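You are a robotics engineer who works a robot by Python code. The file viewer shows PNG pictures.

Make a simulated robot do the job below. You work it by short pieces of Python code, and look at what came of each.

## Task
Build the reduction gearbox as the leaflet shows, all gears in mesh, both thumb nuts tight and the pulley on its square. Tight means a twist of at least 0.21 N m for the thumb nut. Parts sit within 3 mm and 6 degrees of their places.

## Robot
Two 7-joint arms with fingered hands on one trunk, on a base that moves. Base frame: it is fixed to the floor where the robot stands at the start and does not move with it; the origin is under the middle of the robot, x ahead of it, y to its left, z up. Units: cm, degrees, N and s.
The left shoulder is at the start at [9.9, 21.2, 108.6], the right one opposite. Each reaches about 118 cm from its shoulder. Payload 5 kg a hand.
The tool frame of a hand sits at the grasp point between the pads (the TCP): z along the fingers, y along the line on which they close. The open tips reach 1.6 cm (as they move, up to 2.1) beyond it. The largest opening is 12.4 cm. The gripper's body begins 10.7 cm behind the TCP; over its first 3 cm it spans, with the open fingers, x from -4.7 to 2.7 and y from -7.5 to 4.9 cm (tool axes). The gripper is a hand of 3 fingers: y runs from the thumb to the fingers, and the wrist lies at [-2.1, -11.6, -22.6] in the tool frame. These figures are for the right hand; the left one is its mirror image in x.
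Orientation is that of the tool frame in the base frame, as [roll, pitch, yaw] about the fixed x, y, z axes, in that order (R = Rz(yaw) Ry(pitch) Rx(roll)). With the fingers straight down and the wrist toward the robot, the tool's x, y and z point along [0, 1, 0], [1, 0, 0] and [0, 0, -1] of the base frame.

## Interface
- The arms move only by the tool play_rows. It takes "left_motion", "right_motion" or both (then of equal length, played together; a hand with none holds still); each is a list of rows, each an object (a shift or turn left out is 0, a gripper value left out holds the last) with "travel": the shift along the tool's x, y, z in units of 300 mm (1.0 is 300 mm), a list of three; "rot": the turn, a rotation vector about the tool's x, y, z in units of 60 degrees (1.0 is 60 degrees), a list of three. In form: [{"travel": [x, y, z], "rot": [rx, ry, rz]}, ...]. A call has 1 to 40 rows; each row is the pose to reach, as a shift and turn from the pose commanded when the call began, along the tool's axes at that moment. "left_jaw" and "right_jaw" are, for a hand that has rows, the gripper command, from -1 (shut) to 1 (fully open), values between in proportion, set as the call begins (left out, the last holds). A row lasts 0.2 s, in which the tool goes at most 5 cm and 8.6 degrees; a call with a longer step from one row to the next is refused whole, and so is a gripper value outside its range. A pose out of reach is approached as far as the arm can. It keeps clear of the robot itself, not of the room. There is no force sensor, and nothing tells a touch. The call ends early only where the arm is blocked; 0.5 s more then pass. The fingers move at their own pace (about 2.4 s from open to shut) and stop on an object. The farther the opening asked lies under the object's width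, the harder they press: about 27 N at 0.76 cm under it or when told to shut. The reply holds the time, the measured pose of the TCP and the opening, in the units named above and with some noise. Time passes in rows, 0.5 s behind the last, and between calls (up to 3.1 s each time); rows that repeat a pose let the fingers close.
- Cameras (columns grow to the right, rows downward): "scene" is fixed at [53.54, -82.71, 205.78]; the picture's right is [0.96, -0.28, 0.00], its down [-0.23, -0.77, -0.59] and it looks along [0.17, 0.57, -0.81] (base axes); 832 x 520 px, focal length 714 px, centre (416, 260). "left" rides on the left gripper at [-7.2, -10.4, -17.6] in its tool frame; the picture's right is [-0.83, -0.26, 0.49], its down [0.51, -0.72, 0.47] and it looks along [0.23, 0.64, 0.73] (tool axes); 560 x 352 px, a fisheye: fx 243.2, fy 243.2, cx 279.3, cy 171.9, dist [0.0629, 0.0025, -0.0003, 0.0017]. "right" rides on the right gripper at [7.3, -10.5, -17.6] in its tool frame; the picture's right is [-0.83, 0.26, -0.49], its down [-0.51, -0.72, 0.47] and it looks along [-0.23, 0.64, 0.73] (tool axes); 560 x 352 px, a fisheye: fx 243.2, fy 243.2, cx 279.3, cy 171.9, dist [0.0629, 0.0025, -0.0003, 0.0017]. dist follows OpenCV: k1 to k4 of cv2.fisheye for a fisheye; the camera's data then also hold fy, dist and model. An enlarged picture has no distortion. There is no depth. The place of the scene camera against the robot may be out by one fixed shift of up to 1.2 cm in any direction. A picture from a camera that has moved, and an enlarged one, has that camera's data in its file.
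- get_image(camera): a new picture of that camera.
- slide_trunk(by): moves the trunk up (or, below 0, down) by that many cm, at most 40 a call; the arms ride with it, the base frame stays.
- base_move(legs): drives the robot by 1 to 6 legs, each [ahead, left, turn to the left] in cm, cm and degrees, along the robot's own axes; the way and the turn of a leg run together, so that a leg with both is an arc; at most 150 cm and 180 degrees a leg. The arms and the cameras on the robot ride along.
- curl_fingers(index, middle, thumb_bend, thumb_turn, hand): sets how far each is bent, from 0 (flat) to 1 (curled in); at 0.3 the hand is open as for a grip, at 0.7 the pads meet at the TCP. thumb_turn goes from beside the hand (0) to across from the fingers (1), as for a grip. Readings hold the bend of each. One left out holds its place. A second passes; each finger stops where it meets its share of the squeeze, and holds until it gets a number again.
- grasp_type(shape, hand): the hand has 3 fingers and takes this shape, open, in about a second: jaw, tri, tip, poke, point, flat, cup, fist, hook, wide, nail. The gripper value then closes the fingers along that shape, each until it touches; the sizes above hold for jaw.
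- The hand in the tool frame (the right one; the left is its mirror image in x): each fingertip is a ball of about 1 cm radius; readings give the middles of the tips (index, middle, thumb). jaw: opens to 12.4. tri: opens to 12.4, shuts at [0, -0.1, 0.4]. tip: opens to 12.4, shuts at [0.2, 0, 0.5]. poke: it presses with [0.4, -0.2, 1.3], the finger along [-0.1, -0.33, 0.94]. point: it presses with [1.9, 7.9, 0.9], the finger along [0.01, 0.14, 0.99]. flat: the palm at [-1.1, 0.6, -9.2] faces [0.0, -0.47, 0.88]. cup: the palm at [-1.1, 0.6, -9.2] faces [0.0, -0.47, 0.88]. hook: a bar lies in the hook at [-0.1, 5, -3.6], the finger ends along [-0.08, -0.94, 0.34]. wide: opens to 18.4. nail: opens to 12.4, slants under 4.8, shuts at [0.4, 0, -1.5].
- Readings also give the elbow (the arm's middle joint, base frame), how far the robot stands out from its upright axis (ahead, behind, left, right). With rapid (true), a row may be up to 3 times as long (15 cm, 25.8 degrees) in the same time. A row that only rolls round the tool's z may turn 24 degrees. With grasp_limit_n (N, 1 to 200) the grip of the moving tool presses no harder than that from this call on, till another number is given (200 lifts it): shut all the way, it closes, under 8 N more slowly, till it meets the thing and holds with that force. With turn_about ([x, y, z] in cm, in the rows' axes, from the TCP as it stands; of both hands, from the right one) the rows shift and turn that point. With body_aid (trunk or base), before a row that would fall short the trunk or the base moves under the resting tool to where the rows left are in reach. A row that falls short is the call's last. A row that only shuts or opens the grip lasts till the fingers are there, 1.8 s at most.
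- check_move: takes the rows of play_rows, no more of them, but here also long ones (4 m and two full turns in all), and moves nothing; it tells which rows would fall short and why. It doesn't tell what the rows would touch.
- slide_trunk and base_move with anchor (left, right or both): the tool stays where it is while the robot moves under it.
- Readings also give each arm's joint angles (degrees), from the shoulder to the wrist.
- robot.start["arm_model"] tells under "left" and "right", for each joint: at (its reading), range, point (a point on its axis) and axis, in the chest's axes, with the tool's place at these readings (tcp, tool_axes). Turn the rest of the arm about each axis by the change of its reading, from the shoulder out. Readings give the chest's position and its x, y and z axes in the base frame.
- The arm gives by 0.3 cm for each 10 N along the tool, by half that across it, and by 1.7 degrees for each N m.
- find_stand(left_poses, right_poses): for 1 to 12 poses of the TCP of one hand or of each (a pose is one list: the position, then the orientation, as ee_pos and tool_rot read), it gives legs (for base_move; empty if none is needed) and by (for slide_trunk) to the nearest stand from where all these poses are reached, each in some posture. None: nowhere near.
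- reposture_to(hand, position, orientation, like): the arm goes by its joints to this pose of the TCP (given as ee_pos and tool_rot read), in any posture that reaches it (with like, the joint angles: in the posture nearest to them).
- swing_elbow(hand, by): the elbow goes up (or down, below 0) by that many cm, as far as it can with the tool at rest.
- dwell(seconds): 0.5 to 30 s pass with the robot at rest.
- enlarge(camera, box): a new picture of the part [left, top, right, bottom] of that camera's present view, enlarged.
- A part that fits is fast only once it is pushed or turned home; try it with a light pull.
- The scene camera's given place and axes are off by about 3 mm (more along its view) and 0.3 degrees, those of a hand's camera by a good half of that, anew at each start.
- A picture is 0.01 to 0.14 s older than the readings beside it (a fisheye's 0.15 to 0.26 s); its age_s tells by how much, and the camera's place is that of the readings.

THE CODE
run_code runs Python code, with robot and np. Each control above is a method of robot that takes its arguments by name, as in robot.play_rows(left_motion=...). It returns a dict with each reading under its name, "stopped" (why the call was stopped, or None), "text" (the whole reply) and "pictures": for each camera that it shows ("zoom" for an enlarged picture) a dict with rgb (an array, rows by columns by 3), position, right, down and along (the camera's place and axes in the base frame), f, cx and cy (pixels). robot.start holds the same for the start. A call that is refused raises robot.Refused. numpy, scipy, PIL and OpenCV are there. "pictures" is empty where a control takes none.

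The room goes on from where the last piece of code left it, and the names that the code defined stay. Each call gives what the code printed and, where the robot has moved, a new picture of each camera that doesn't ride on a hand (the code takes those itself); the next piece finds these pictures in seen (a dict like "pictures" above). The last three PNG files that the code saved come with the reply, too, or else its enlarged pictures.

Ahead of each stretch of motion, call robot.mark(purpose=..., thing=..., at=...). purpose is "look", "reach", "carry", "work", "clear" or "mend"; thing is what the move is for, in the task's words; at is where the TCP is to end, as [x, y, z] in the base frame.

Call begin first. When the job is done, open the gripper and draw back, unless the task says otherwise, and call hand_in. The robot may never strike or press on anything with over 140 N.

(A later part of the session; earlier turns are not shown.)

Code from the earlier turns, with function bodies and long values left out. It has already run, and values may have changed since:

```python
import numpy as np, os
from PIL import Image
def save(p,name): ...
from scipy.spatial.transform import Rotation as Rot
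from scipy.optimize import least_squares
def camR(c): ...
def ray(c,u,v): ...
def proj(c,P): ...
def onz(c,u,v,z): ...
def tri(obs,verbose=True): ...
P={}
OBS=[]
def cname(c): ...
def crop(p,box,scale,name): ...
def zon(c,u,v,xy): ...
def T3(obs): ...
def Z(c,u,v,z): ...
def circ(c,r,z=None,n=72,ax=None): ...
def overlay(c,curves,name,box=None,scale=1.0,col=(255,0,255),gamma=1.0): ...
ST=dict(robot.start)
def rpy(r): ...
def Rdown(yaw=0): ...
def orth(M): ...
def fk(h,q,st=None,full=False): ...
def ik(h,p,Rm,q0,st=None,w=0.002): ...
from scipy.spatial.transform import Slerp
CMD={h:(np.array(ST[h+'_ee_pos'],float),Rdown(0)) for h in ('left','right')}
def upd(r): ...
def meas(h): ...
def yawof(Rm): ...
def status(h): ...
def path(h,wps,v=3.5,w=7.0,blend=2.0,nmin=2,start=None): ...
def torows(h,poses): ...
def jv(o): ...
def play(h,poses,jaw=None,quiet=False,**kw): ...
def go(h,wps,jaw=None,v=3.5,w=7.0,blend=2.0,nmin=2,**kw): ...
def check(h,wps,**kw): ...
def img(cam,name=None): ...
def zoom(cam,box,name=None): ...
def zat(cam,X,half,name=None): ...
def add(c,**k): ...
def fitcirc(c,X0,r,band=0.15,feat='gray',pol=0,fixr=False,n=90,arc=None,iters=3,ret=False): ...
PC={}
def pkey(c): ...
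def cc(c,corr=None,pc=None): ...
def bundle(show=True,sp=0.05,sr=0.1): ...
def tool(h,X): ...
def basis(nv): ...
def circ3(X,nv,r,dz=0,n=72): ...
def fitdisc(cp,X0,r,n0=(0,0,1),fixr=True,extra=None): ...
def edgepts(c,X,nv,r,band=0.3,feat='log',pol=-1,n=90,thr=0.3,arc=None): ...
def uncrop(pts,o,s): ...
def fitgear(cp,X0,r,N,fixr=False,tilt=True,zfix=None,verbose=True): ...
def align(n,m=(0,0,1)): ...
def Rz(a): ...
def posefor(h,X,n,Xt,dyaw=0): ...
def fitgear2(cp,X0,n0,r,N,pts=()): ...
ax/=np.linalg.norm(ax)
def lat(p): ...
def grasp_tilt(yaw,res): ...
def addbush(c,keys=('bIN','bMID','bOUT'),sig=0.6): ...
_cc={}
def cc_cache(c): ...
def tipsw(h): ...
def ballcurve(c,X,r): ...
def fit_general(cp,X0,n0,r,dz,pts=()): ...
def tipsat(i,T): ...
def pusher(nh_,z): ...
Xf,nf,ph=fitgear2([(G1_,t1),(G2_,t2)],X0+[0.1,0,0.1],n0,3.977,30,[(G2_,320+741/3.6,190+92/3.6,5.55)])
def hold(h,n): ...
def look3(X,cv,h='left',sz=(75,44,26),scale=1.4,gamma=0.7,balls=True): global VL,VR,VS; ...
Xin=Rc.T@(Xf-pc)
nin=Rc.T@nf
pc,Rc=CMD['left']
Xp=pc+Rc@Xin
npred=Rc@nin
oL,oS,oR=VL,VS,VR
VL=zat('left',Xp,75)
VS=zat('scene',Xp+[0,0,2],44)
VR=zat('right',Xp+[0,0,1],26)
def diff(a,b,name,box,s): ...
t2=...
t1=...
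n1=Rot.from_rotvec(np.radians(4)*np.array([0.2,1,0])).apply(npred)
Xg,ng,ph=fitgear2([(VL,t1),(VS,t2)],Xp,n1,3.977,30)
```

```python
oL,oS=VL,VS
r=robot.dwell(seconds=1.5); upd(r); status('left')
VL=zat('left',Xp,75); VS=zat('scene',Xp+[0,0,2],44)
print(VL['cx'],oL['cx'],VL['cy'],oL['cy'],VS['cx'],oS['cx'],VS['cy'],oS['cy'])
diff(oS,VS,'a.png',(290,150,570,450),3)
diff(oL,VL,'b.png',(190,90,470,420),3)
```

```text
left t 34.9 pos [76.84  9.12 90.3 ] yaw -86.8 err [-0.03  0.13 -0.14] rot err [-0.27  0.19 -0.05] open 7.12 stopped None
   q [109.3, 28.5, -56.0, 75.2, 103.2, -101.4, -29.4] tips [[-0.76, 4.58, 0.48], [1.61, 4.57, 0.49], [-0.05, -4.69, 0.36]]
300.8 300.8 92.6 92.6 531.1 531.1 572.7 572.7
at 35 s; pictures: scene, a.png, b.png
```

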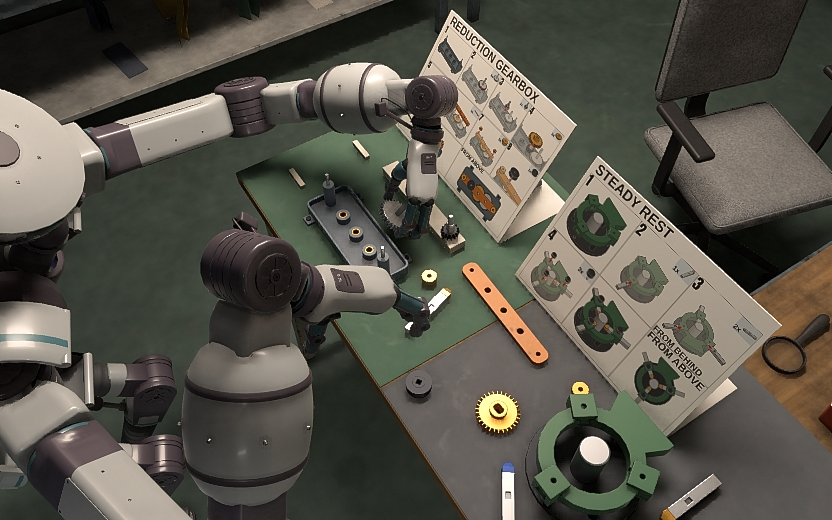

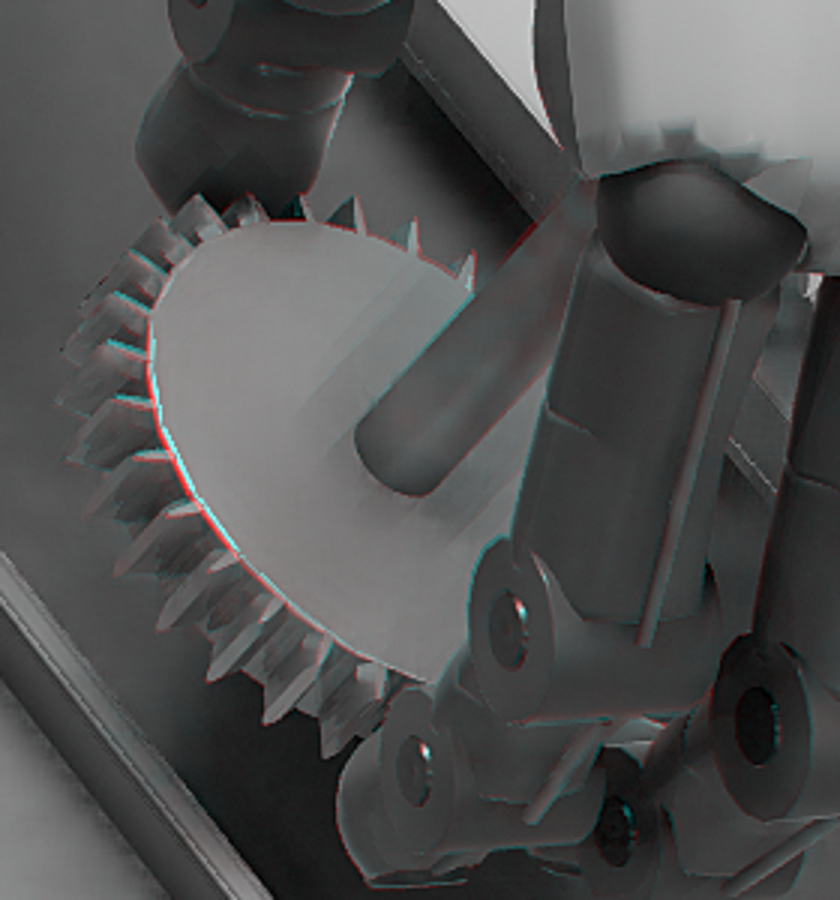

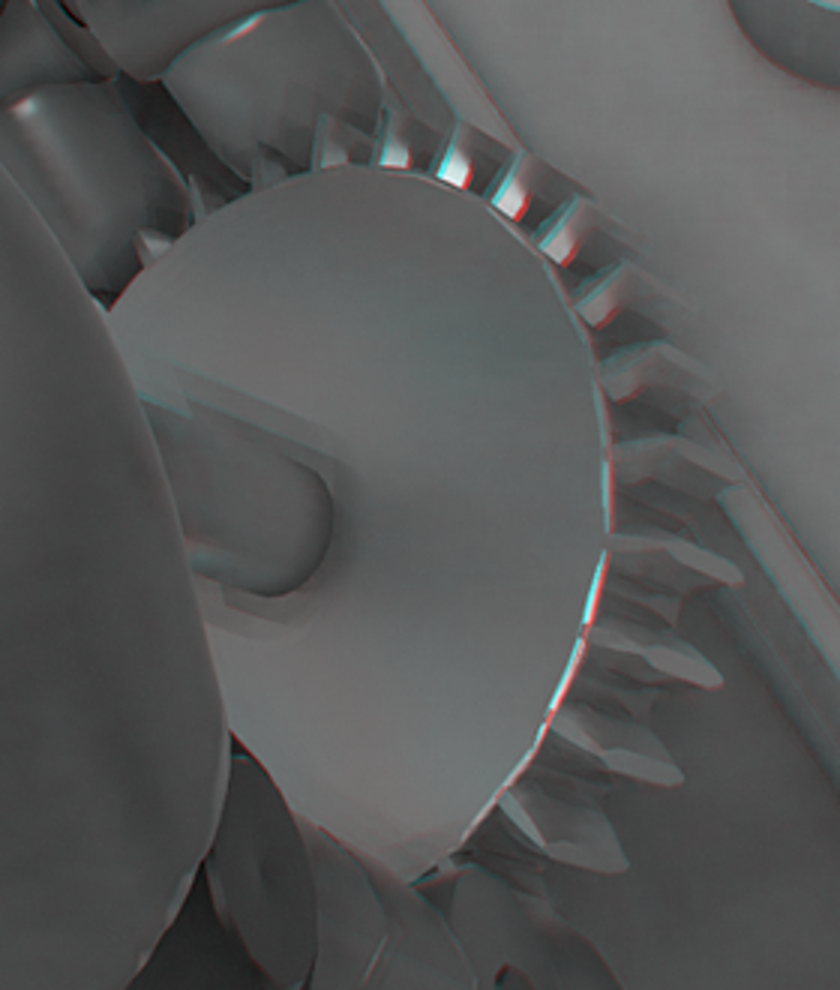

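```python
Xg2=np.array([77.1,9.04,90.1]); ng2=Rot.from_rotvec(np.radians(1.0)*np.array([0.2,1,0])).apply(ng)
pc,Rc=CMD['left']; Xin=Rc.T@(Xg2-pc); nin=Rc.T@ng2
def pose_in(Xin,nin,X,yaw):
    R0=Rdown(yaw); Rm=R0@align(nin,(0,0,-1)); return np.array(X,float)-Rm@Xin,Rm
tg=pose_in(Xin,nin,[P['bOUT'][0],P['bOUT'][1],93.0],-20)
sl=Slerp([0,1],Rot.from_matrix([Rc,tg[1]]))
Rm1=sl([0.35]).as_matrix()[0]
w1=(np.array([75.8,8.2,93.2])-Rm1@Xin,Rm1)
check('left',[w1,tg])
print(ik('left',tg[0],tg[1],ST['left_joint angles']))
r=go('left',[w1,tg],v=2.0,w=7.5)
Xp=np.array([P['bOUT'][0],P['bOUT'][1],93.0]); up=np.array([0,0,1.])
look3(Xp-[0,0,1],[circ3(Xp,up,3.98)],balls=False,sz=(75,44,24))
```

```text
every row is in reach
left fingertips at the last pose, as now bent (base frame): [[73.3, 0.6, 92.5], [74.1, 2.8, 92.9], [64.8, 4.5, 92.7]]
(array([ 101.03,   29.46,  -51.67,  122.31,   44.42, -106.51,   43.67]), np.float64(0.0011164079008637398))
left t 37.9 pos [69.26  2.81 93.1 ] yaw -19.8 err [-0.04  0.08 -0.07] rot err [-0.32 -0.13  0.23] open 6.85 stopped None
   q [112.6, 35.7, -65.0, 122.5, 52.0, -97.2, 52.2] tips [[-0.86, 4.39, 0.51], [1.64, 4.48, 0.44], [-0.05, -4.49, 0.32]]
at 38 s; pictures: scene, a.png, b.png, c.png
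```

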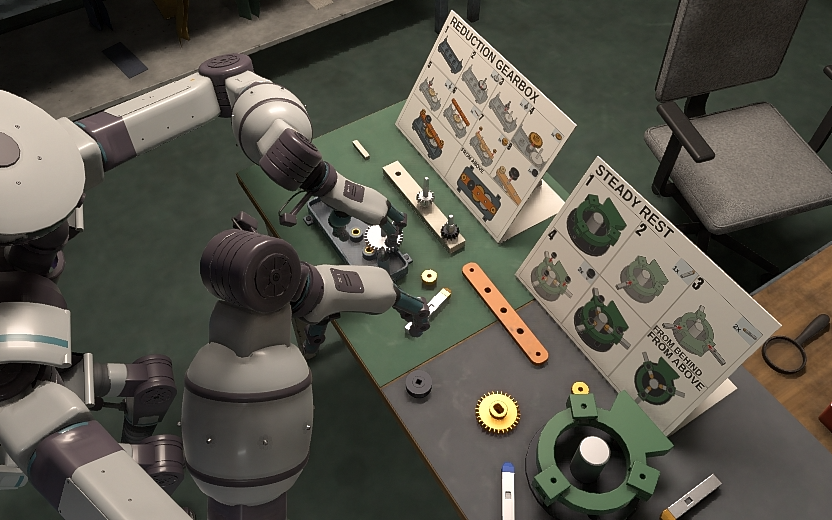

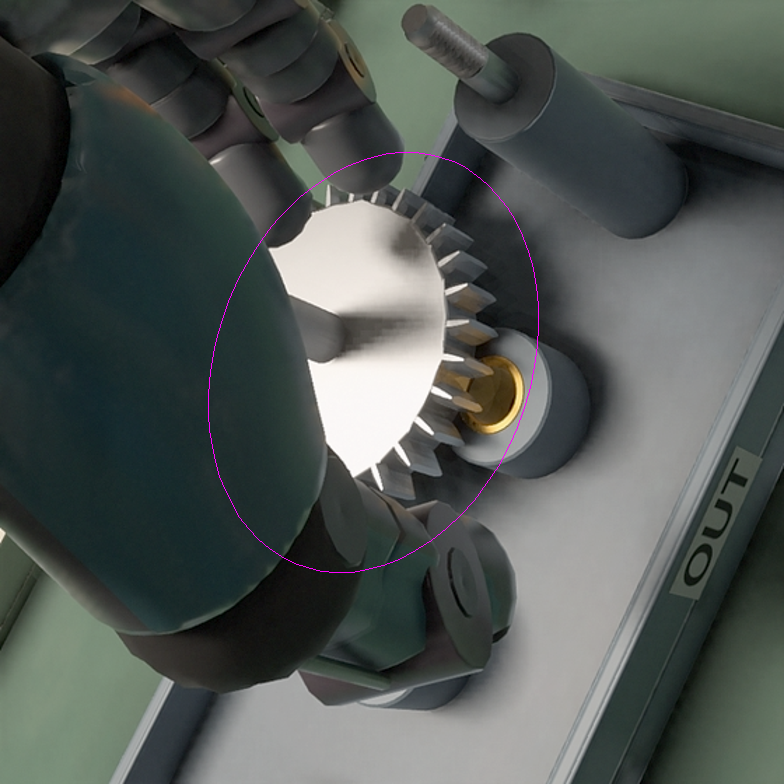

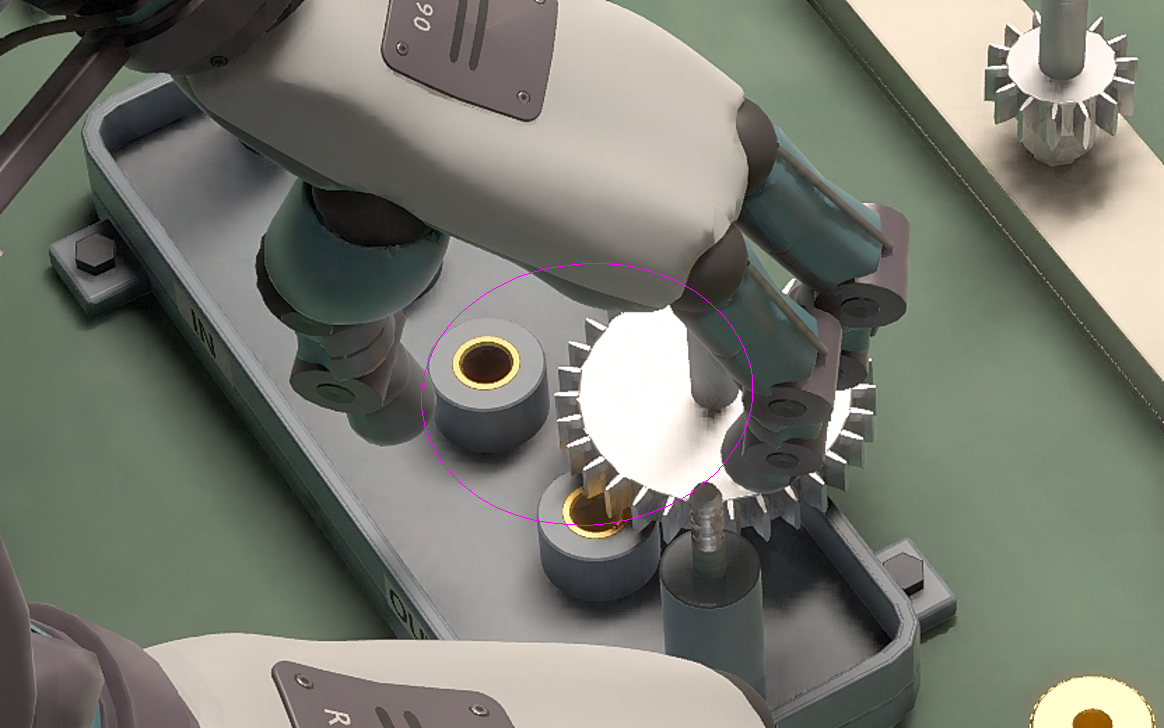

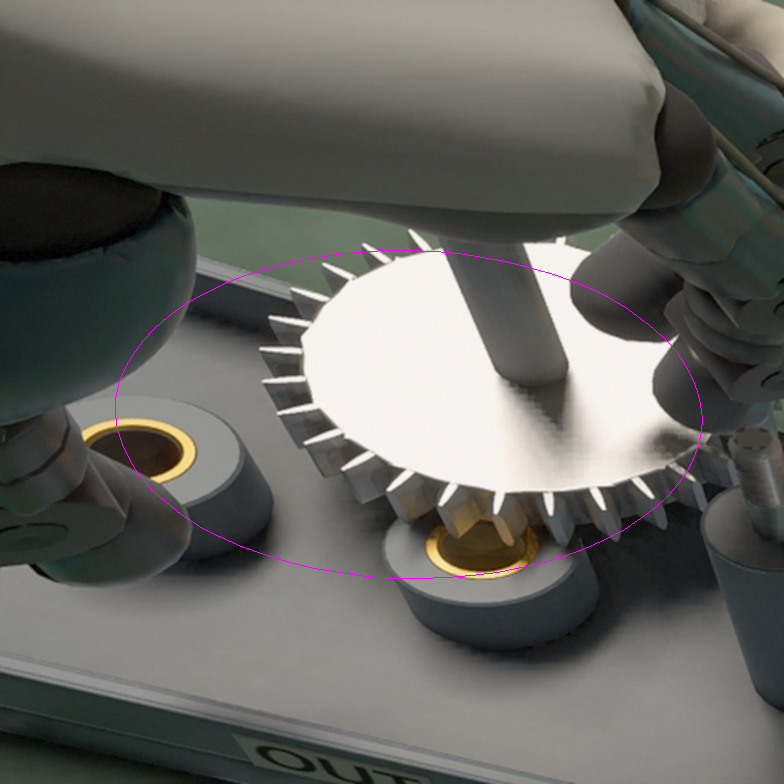

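```python
t3=uncrop([(411,231),(363,245),(323,265),(291,289),(269,318),(260,349),(262,382),(277,413),(304,443),(342,469),(388,491),(440,506),(495,514),(551,514),(605,509),(653,496),(693,477)],(0,0),1.4)
t1=uncrop([(329,185),(354,186),(380,187),(404,193),(425,206),(444,225),(459,251),(468,284),(469,321),(465,360),(455,399),(434,435),(411,466),(381,489)],(0,0),1.4)
bs=T3([(VR,532/1.4,368/1.4),(VS,714/1.4,393/1.4),(VL,322/1.4,336/1.4)])
Xg,ng,ph=fitgear2([(VL,t1),(VR,t3)],bs,[0,0,1],3.977,30)
print('lat',lat(Xg),'along',np.dot(Xg-P['bOUT'],ax))
cv=[circ3(Xg,ng,3.98),circ3(Xg,ng,0.6),circ3(Xg,ng,0.6,5.3),circ3(Xg,ng,0.6,-3.0)]
overlay(VL,cv,'a.png',(170,100,400,380),3.2,gamma=0.8)
overlay(VS,cv,'b.png',(360,160,680,420),3,gamma=0.8)
overlay(VR,cv,'c.png',(160,120,560,480),2.2,gamma=0.8)
```

```text
[72.83  4.61 90.  ] [0.16 0.14 0.15]
centre [72.72  4.66 90.11] n [0.0, 0.01, 1.0] tilt 0.6 az 89.0 phase 9.1 rms 1.71
lat 3.5713177396091713 along -0.6193678504692178
at 38 s; pictures: a.png, b.png, c.png
```

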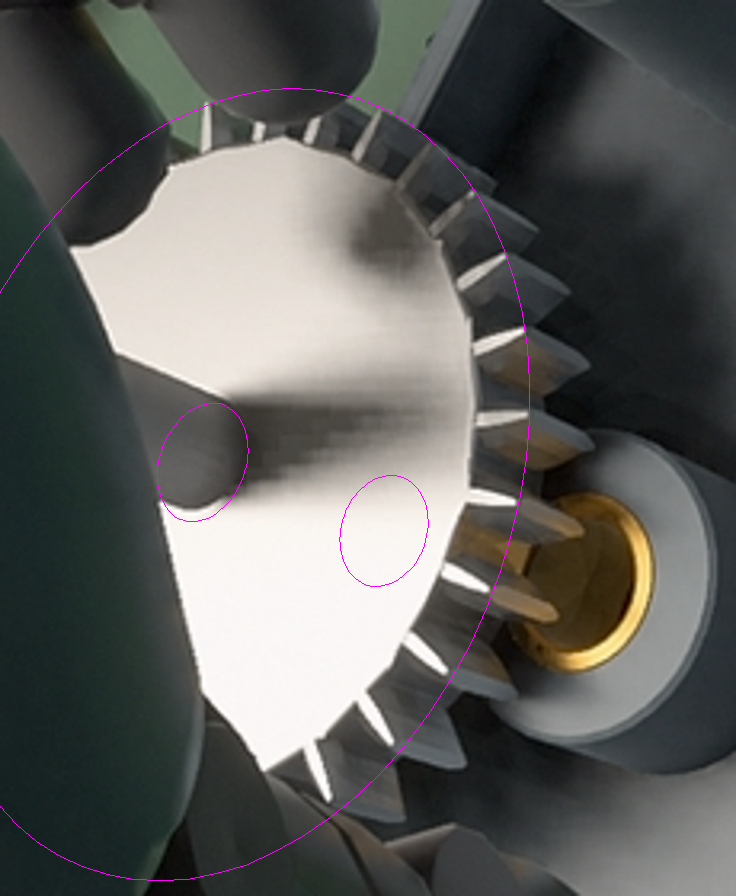

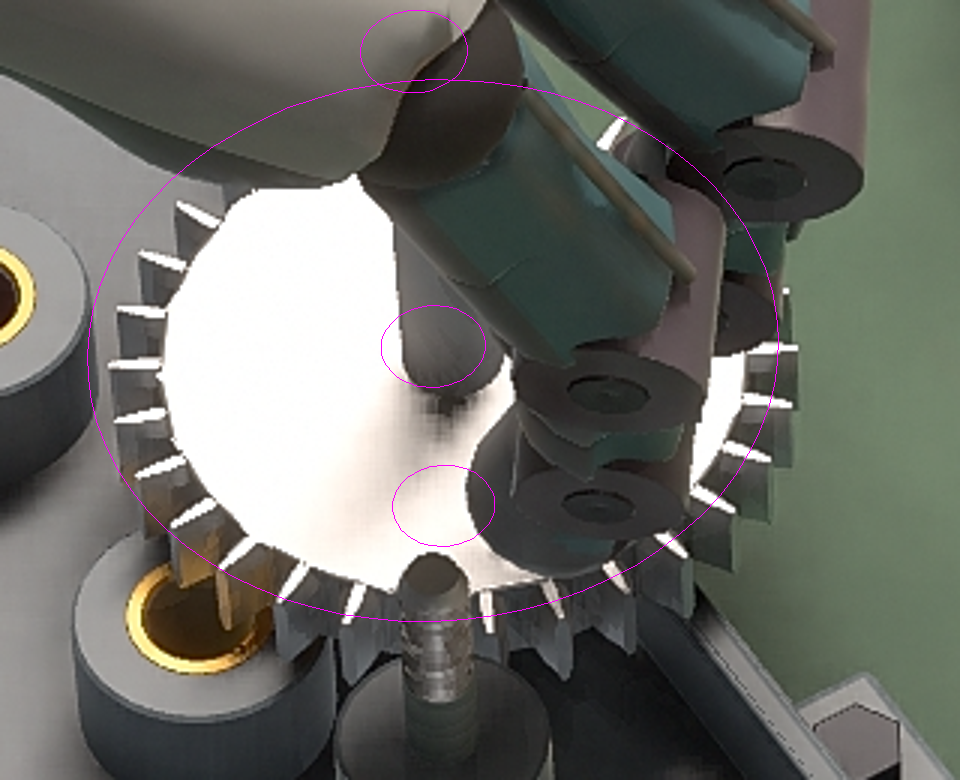

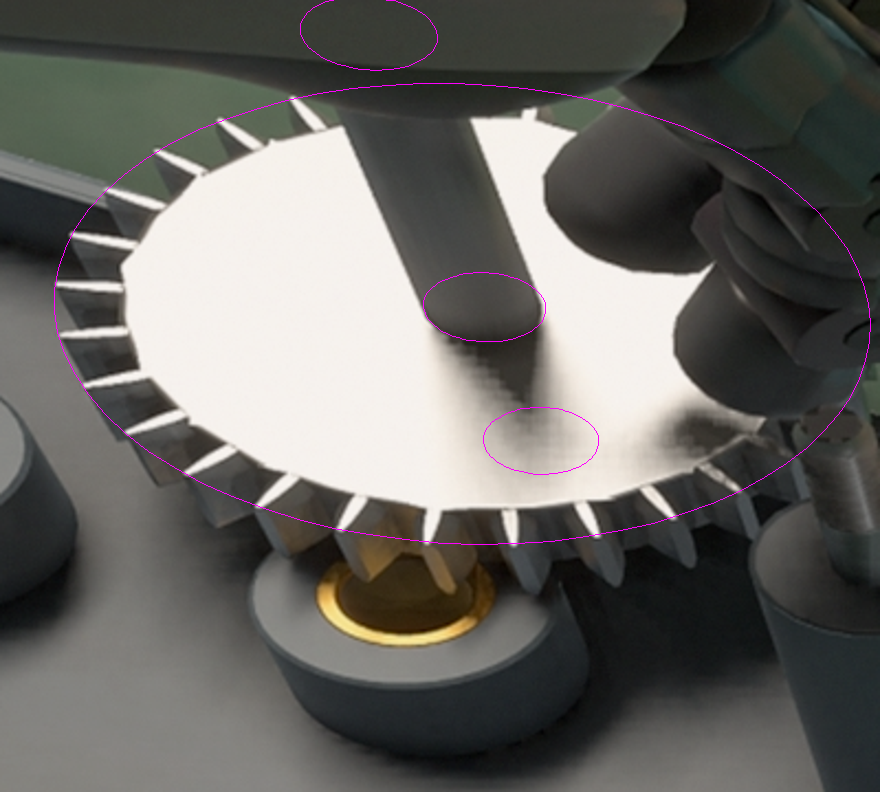

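```python
def refit_pose(c,sp=0.07,sr=0.15):
    key=pkey(c); ob=[o for o in OBS if pkey(o[0])==key]
    def f(x):
        r=[(proj(cc(o[0],None,{key:x}),P[o[1]])-[o[2],o[3]])/o[4] for o in ob]
        return np.concatenate(r+[x[:3]/sp,x[3:]/sr])
    s=least_squares(f,np.zeros(6),loss='soft_l1',f_scale=2); PC[key]=s.x
    print('pose',cname(c),len(ob),'corr',s.x,'res',np.round(s.fun[:-6],1)); _cc.clear()
VL2=zat('left',P['bIN']+[0,0,0],50,'a.png')
VR2=zat('right',P['bMID'],34,'b.png')
addbush(VR2); addbush(VL2)
for c in (VL,VR):
    X,rr,ni=fitcirc(c,P['bOUT'],0.84,0.3,'brass',-1,fixr=True,arc=(150,300)); print(X-P['bOUT'],ni)
print(proj(cc(VL),P['sOUT'])*1.4,proj(cc(VR),P['sOUT'])*1.4,proj(cc(VS),P['sOUT'])*1.4)
overlay(VL,[circ(P['bOUT'],0.84),circ(P['sOUT'],0.3)],'c.png',(260,0,440,360),2.6,gamma=0.7)
```

```text
bIN not seen 0.4146341463414634
bMID off [0.04 0.08 0.  ] 0.87 48
bOUT not seen 0.4634146341463415
bIN off [0.21 0.06 0.  ] 0.861 90
bMID not seen 0
[ 0.22 -0.05  0.  ] 90
[-0.08  0.16  0.  ] 90
[416.19  28.11] [761.76 439.48] [704.87 490.94]
at 38 s; pictures: a.png, b.png, c.png
```

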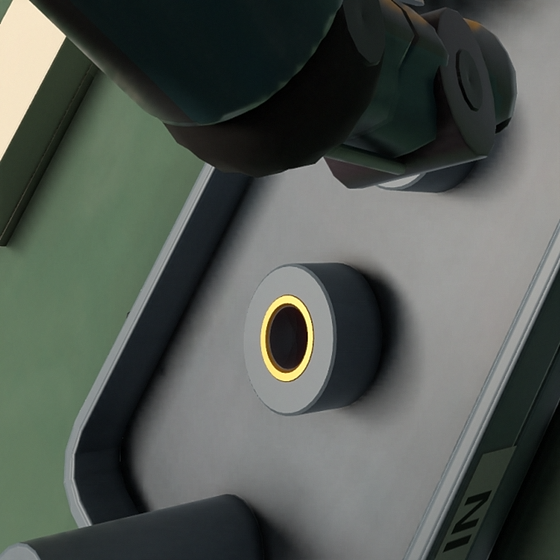

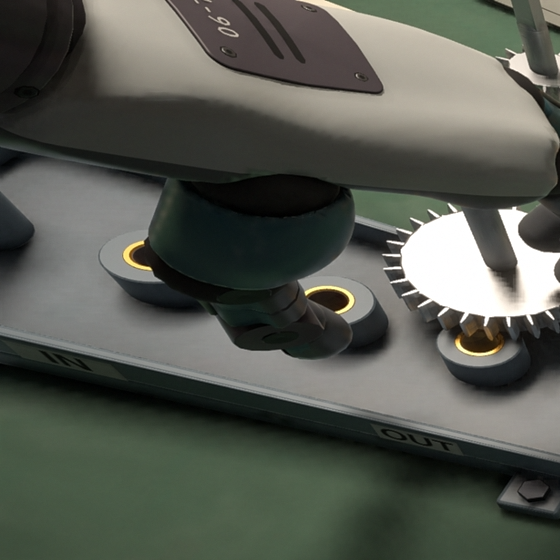

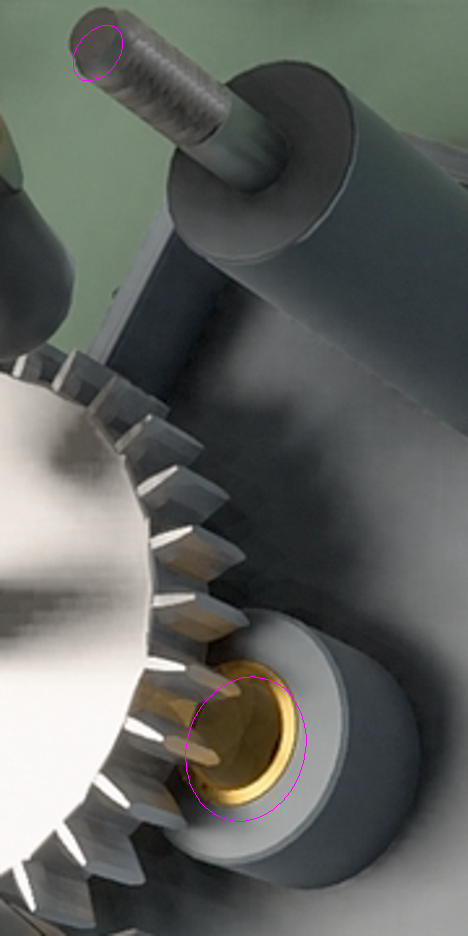

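```python
for c in (VL,VR):
    X,rr,ni=fitcirc(c,P['bOUT'],0.84,0.3,'brass',-1,fixr=True,arc=(130,290)); uv=proj(cc(c),X); OBS.append((c,'bOUT',uv[0],uv[1],1.0))
add(VL,sOUT=(260+97/2.6,38/2.6)); add(VR,sOUT=(160+828/2.2,120+424/2.2)); add(VS,sOUT=(360+433/3,160+575/3))
X,rr,ni=fitcirc(VR2,P['bMID']+[0.04,0.08,0],0.86,0.1,'brass',-1,fixr=True,arc=(-100,110)); uv=proj(cc(VR2),X); OBS.append((VR2,'bMID',uv[0],uv[1],1.0))
addbush(VS)
bundle(show=False,sp=0.07,sr=0.15)
for k in ('bIN','bMID','bOUT','sIN','sOUT','gSq','gBlk'): print(k,P[k])
print(PC[pkey(VL)],PC[pkey(VR)])
t2=uncrop([(179,203),(139,254),(118,310),(109,365),(114,421),(136,475),(172,525),(221,567),(280,601),(347,623),(490,632),(562,618),(628,591),(688,557),(736,510),(772,458),(792,403),(798,347)],(360,160),3)
Xg,ng,ph=fitgear2([(VL,t1),(VR,t3),(VS,t2)],Xg,ng,3.977,30)
print('lat',lat(Xg),'along',np.dot(Xg-P['bOUT'],ax))
```

```text
bIN not seen 0
bMID off [-0.    0.01  0.  ] 0.855 88
bOUT not seen 0.5609756097560976
{'scene': array([ 0.14,  0.59,  0.41, -0.36,  0.19,  0.18]), 'left': array([-0.05,  0.05, -0.19,  0.11,  0.05, -0.17]), 'right': array([ 0.03,  0.1 ,  0.12, -0.05,  0.01, -0.01])} rms 0.4186896241663613 cost 30.767027827114756
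bIN [66.48 13.64 88.3 ]
bMID [67.99  8.37 88.27]
bOUT [69.5   3.09 88.25]
sIN [64.9  19.09 95.52]
sOUT [71.06 -2.38 95.44]
gSq [84.06 11.92 95.38]
gBlk [86.71  2.79 93.35]
[-0.    0.05 -0.02 -0.11  0.04 -0.07] [ 0.02  0.    0.02 -0.02  0.11  0.02]
centre [73.07  4.88 89.61] n [-0.013, -0.002, 1.0] tilt 0.7 az -171.9 phase 8.9 rms 1.06
lat 3.9211726892124172 along -0.7259655020856801
at 38 s; pictures: none, as the robot has not moved
```

```python
Rg=Rdown(-9)
Xm=Xg-0.6*ng
pg=Xm-Rg@np.array([0.25,0,0.4])
robot.mark(purpose='mend',thing='large output gear that slid out into the housing',at=pg.tolist())
pc,Rc=CMD['left']
r=go('left',[(pc+[1.5,0.2,1.0],Rdown(-17)),(pg+[0,0,3.6],Rg),(pg+[0,0,2.4],Rg)],jaw=jv(9.2),v=1.5,blend=1.0)
look3(Xg,[circ3(Xg,ng,3.98),circ(P['bOUT'],0.84),circ(P['bMID'],0.84)],sz=(75,44,24))
```

```text
left t 40.0 pos [72.98  4.77 91.62] yaw -9.2 err [-0.06  0.14 -0.19] rot err [ 0.05  0.3  -0.2 ] open 8.99 stopped None
   q [109.3, 37.6, -62.3, 117.5, 52.2, -93.9, 59.1] tips [[-0.88, 5.54, 0.47], [1.57, 5.51, 0.49], [0.1, -5.65, 0.29]]
at 40 s; pictures: scene, a.png, b.png, c.png
```

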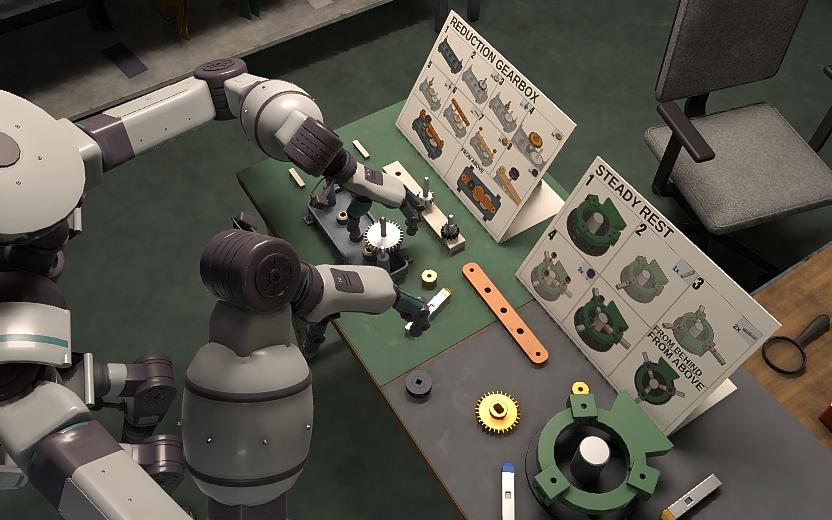

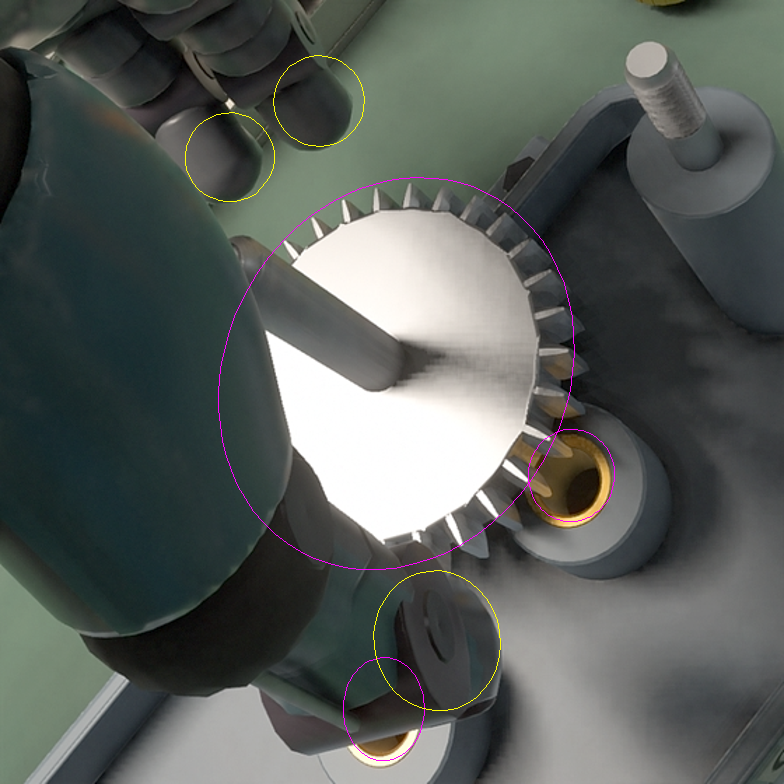

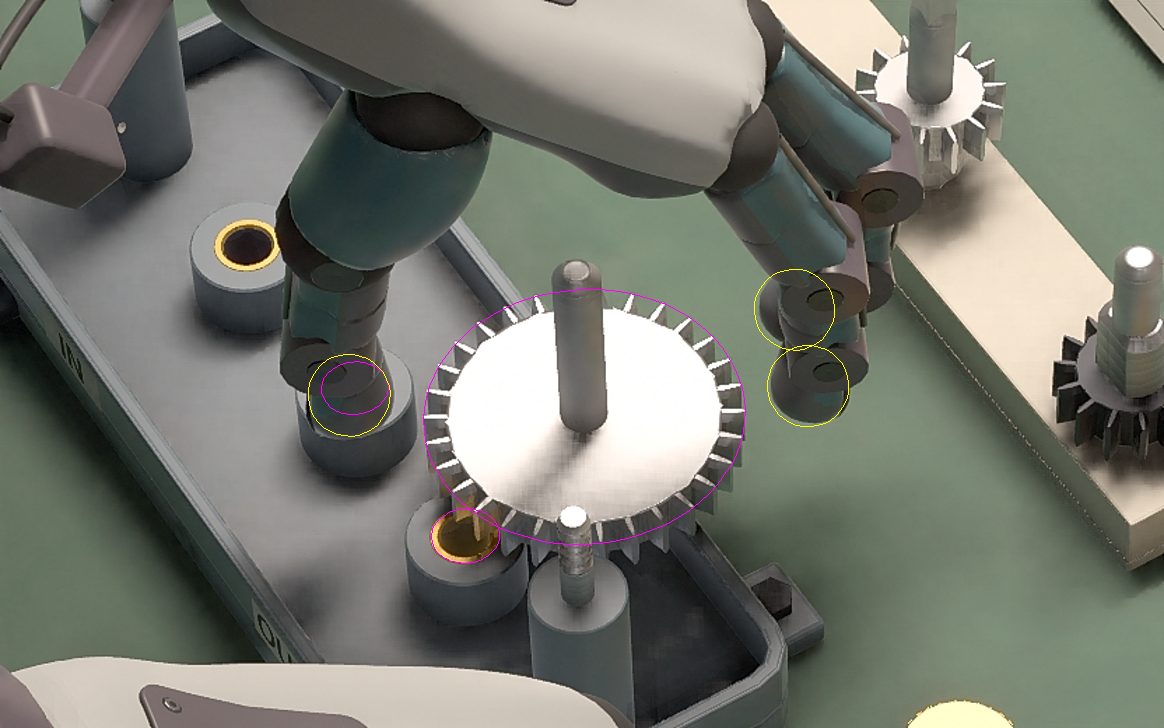

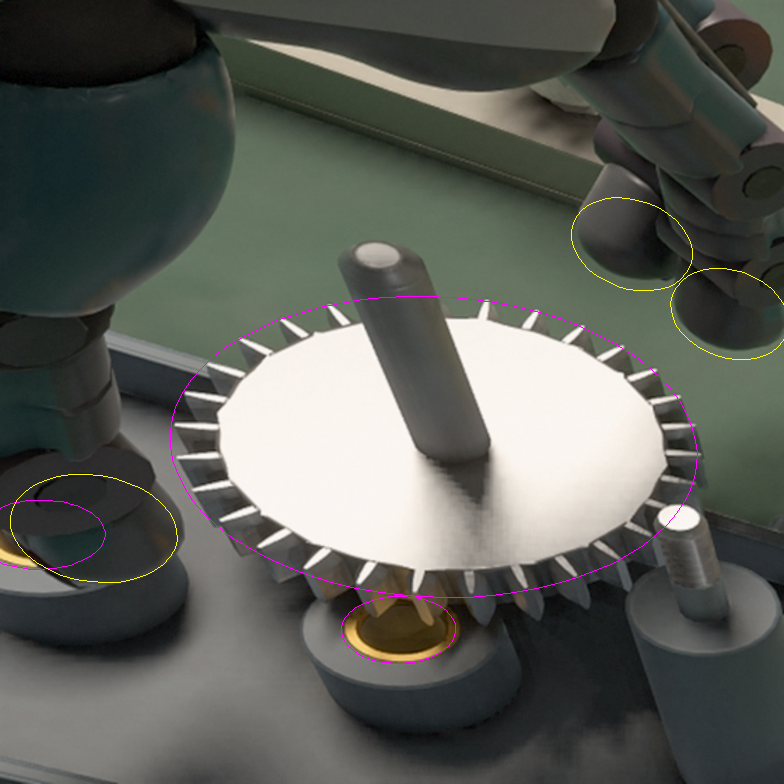

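```python
r=go('left',[(pg+[0,-0.05,0.03],Rg)],v=1.2)
look3(Xg,[circ3(Xg,ng,3.98),circ3(Xg,ng,3.98,-1.2),circ(P['bOUT'],0.84)],sz=(75,44,26))
```

```text
left t 41.3 pos [72.93  4.68 89.34] yaw -9.2 err [-0.11  0.1  -0.1 ] rot err [ 0.03  0.2  -0.2 ] open 8.99 stopped None
   q [107.4, 38.0, -63.0, 117.9, 50.3, -92.6, 59.3] tips [[-0.88, 5.54, 0.47], [1.57, 5.51, 0.49], [0.1, -5.65, 0.29]]
at 41 s; pictures: scene, a.png, b.png, c.png
```

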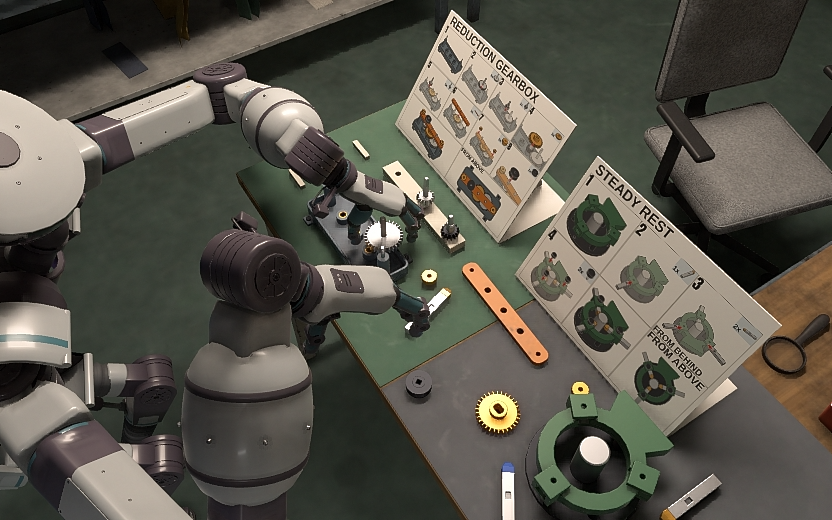

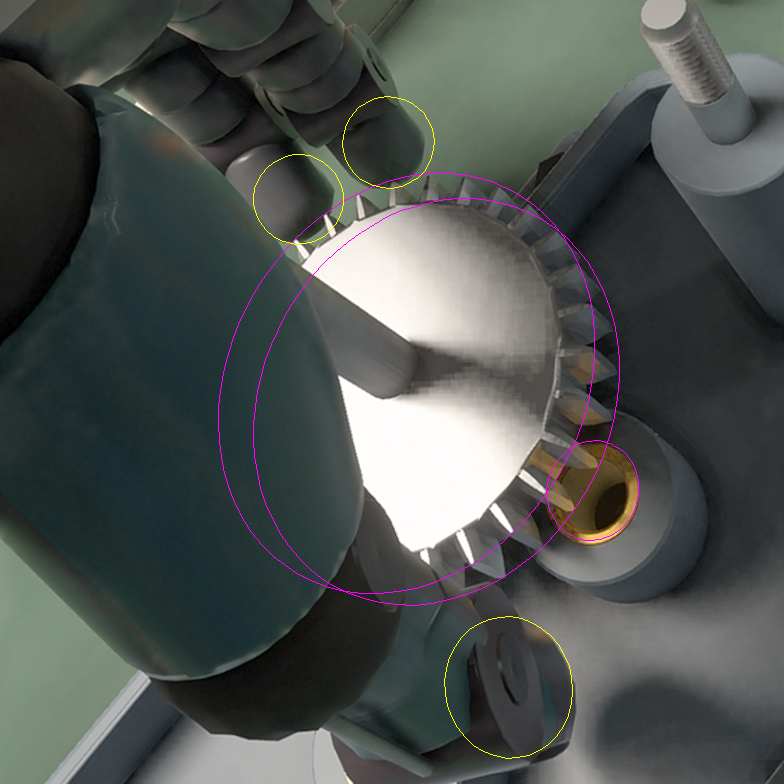

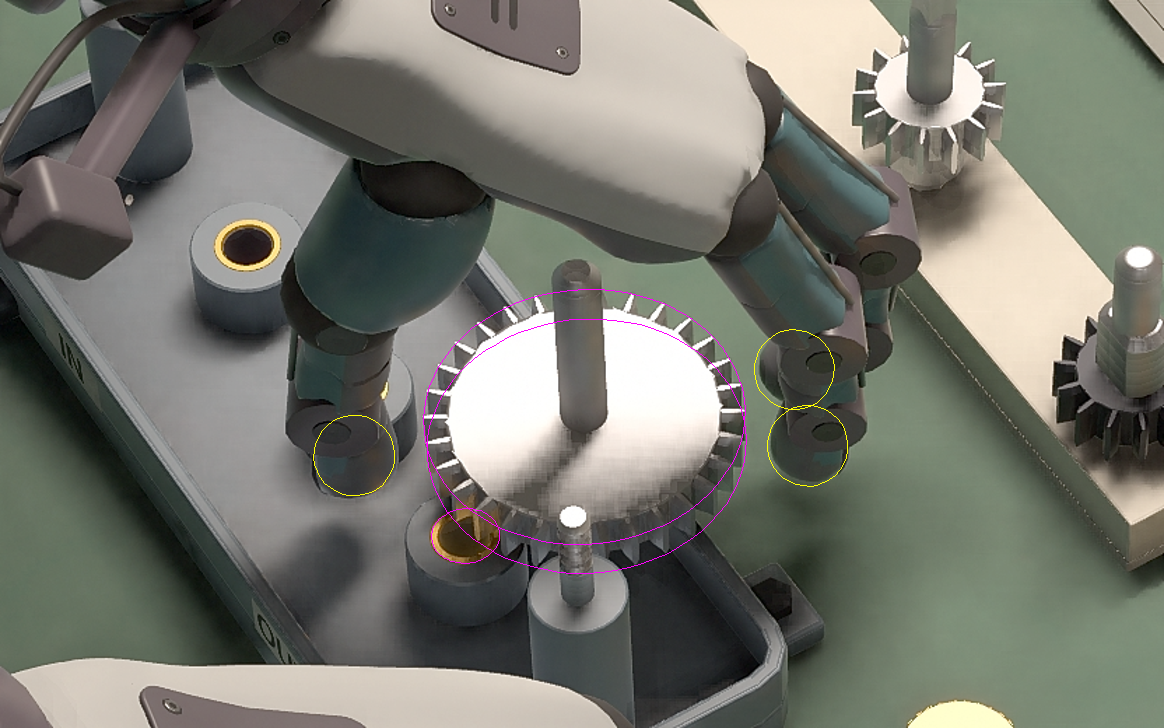

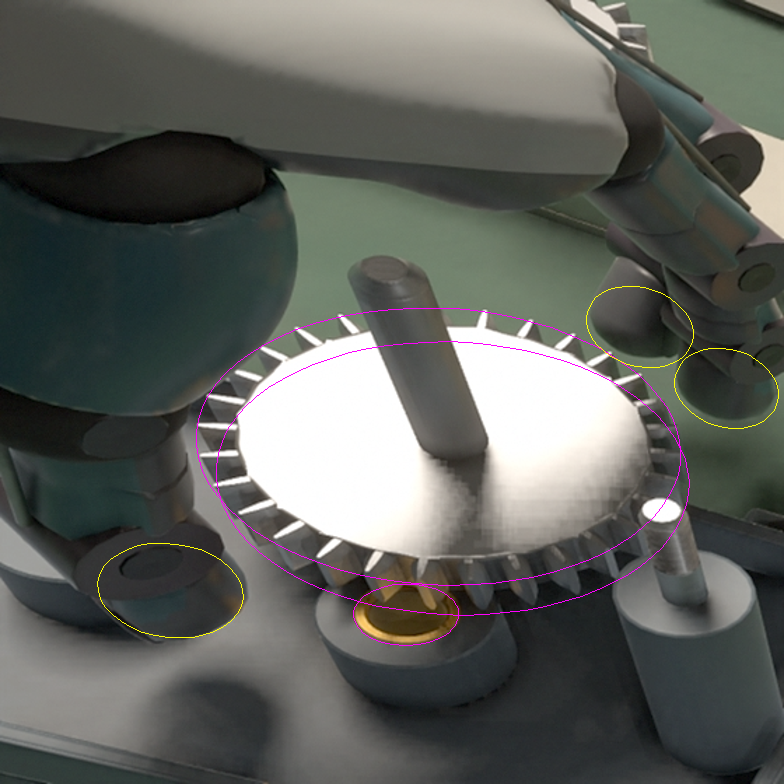

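```python
r=play('left',hold('left',2),jaw=jv(6.7),grasp_limit_n=24)
V0L=zat('left',Xg,75)
pc,Rc=CMD['left']; Xin=Rc.T@(Xg-pc); nin=Rc.T@ng
if 6.95<ST['left_opening']<7.8:
    robot.mark(purpose='carry',thing='large output gear to the OUT bush',at=[69.4,2.9,90.0])
    r=go('left',[(pc+[-0.1,-0.03,2.5],Rc)],v=1.0)
pc,Rc=CMD['left']; Xp=pc+Rc@Xin
look3(Xp,[circ3(Xp,ng,3.98),circ(P['bOUT'],0.84)],sz=(75,44,26),balls=False)
```

```text
left t 42.9 pos [72.94  4.71 89.36] yaw -9.2 err [-0.1   0.13 -0.08] rot err [ 0.03  0.2  -0.2 ] open 7.06 stopped None
   q [107.4, 38.0, -63.0, 117.9, 50.3, -92.7, 59.3] tips [[-0.95, 4.57, 0.55], [1.62, 4.46, 0.52], [-0.04, -4.66, 0.4]]
left t 44.5 pos [72.97  4.72 91.78] yaw -9.2 err [ 0.03  0.17 -0.16] rot err [ 0.03  0.2  -0.2 ] open 7.07 stopped None
   q [109.4, 37.5, -62.4, 117.6, 52.2, -94.0, 59.3] tips [[-0.91, 4.52, 0.5], [1.51, 4.57, 0.44], [-0.11, -4.68, 0.45]]
at 44 s; pictures: scene, a.png, b.png, c.png
```

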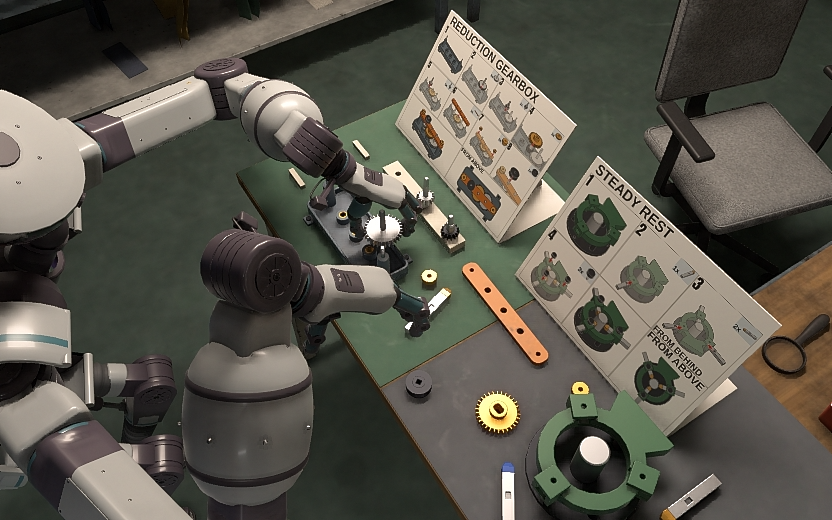

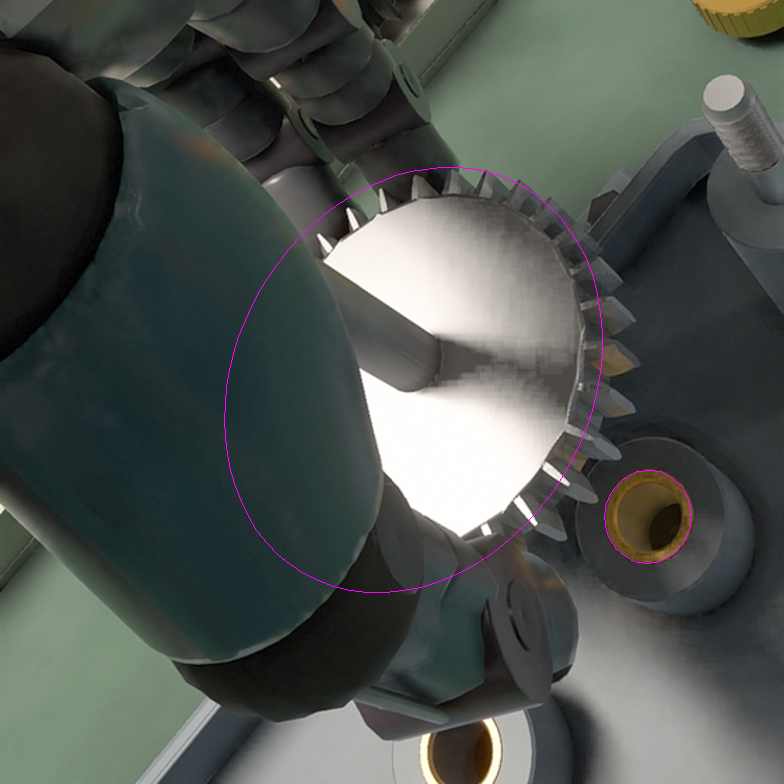

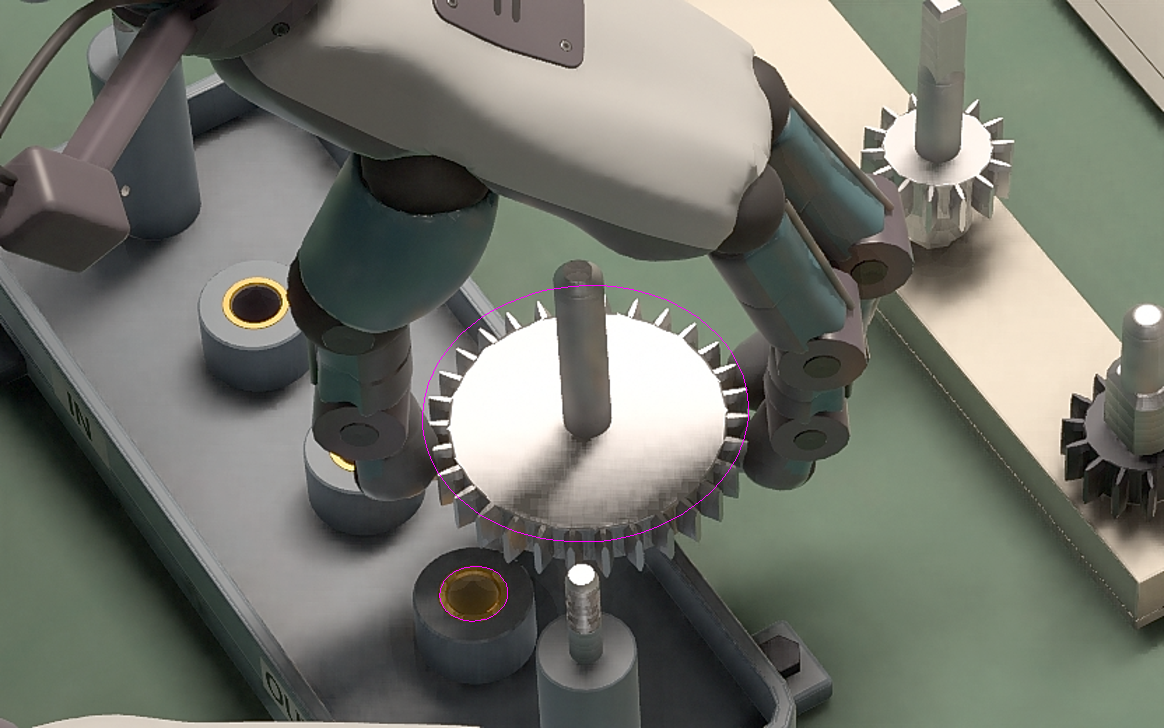

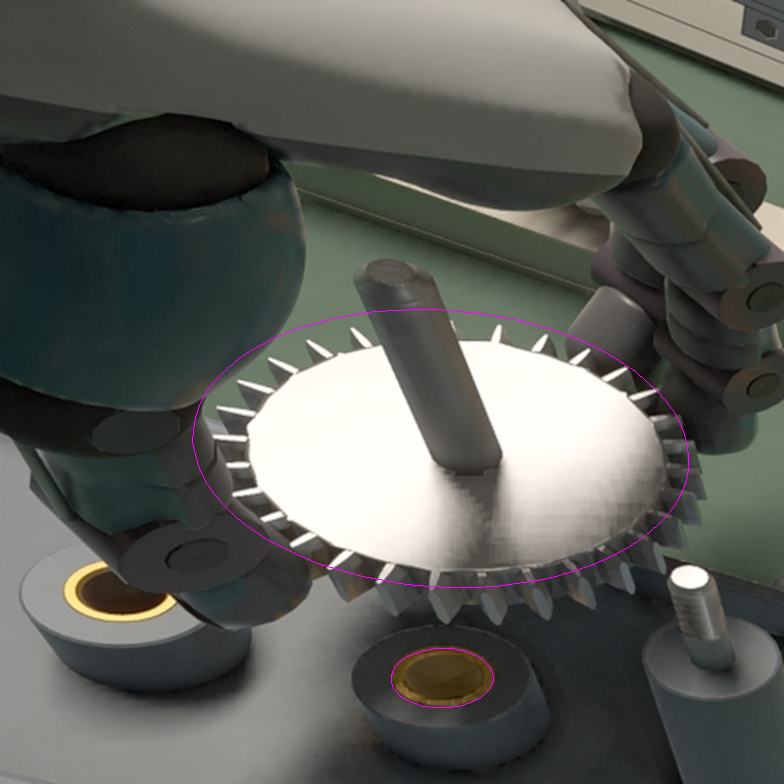

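```python
def fit_face(cams,X,nv,r,band=0.35,tops=(),htop=5.55,feat='gray',pol=-1,thr=0.5,iters=3,show=True,arcs=None):
    X=np.array(X,float); nv=np.array(nv,float)
    tr=[ray(cc(c),u,v) for c,u,v in tops]
    def extra(Xc,n_):
        out=[]
        for o,d in tr: out.extend(3*np.cross(Xc+htop*n_-o,d))
        return out
    import io,contextlib
    for it in range(iters):
        cp=[(c,edgepts(c,X,nv,r,band,feat,pol,thr=thr,arc=None if arcs is None else arcs[i])) for i,c in enumerate(cams)]
        if it<iters-1:
            with contextlib.redirect_stdout(io.StringIO()): X,nv=fitdisc(cp,X,r,nv/nv[2],extra=extra)
        else: X,nv=fitdisc(cp,X,r,nv/nv[2],extra=extra)
        band=max(0.1,band*0.5)
    return X,nv
addbush(VL); addbush(VR); addbush(VS)
add(VL,sOUT=(723/1.4,95/1.4)); add(VR,sOUT=(689/1.4,577/1.4))
refit_pose(VL); refit_pose(VR)
Xh,nh_=fit_face([VL,VS,VR],Xp+[0,-0.15,-0.1],[0,0,1],3.37,tops=[(VS,579/1.4,271/1.4),(VR,390/1.4,272/1.4)])
print('stub tip',Xh-3.16*nh_,'shift vs rigid',Xh-Xp)
for c,n in ((VL,'a.png'),(VS,'b.png'),(VR,'c.png')):
    overlay(c,[circ3(Xh,nh_,3.37),circ3(Xh,nh_,3.98),circ3(Xh,nh_,0.35,5.55),circ(P['bOUT'],0.84)],n,scale=1.4,gamma=0.8)
```

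```text
bOUT not seen 0.04878048780487805
bMID off [0.05 0.04 0.  ] 0.851 57
bOUT not seen 0.04878048780487805
bIN off [-0.01 -0.    0.  ] 0.849 84
bMID not seen 0.17073170731707318
bOUT not seen 0.0975609756097561
pose left 1 corr [-0.03 -0.02  0.01  0.03 -0.04 -0.01] res [-0.1 -0.1]
pose right 2 corr [-0.02  0.01 -0.   -0.03  0.01 -0.03] res [ 0.2 -0.  -0.5  0.1]
centre [72.99  4.71 91.88] tilt deg [-0.01  0.63] r 3.37 rms 0.041 sd [0.01 0.01 0.02] [0.13 0.16]
stub tip [72.99  4.67 88.72] shift vs rigid [ 0.02 -0.14 -0.23]
at 44 s; pictures: a.png, b.png, c.png
```

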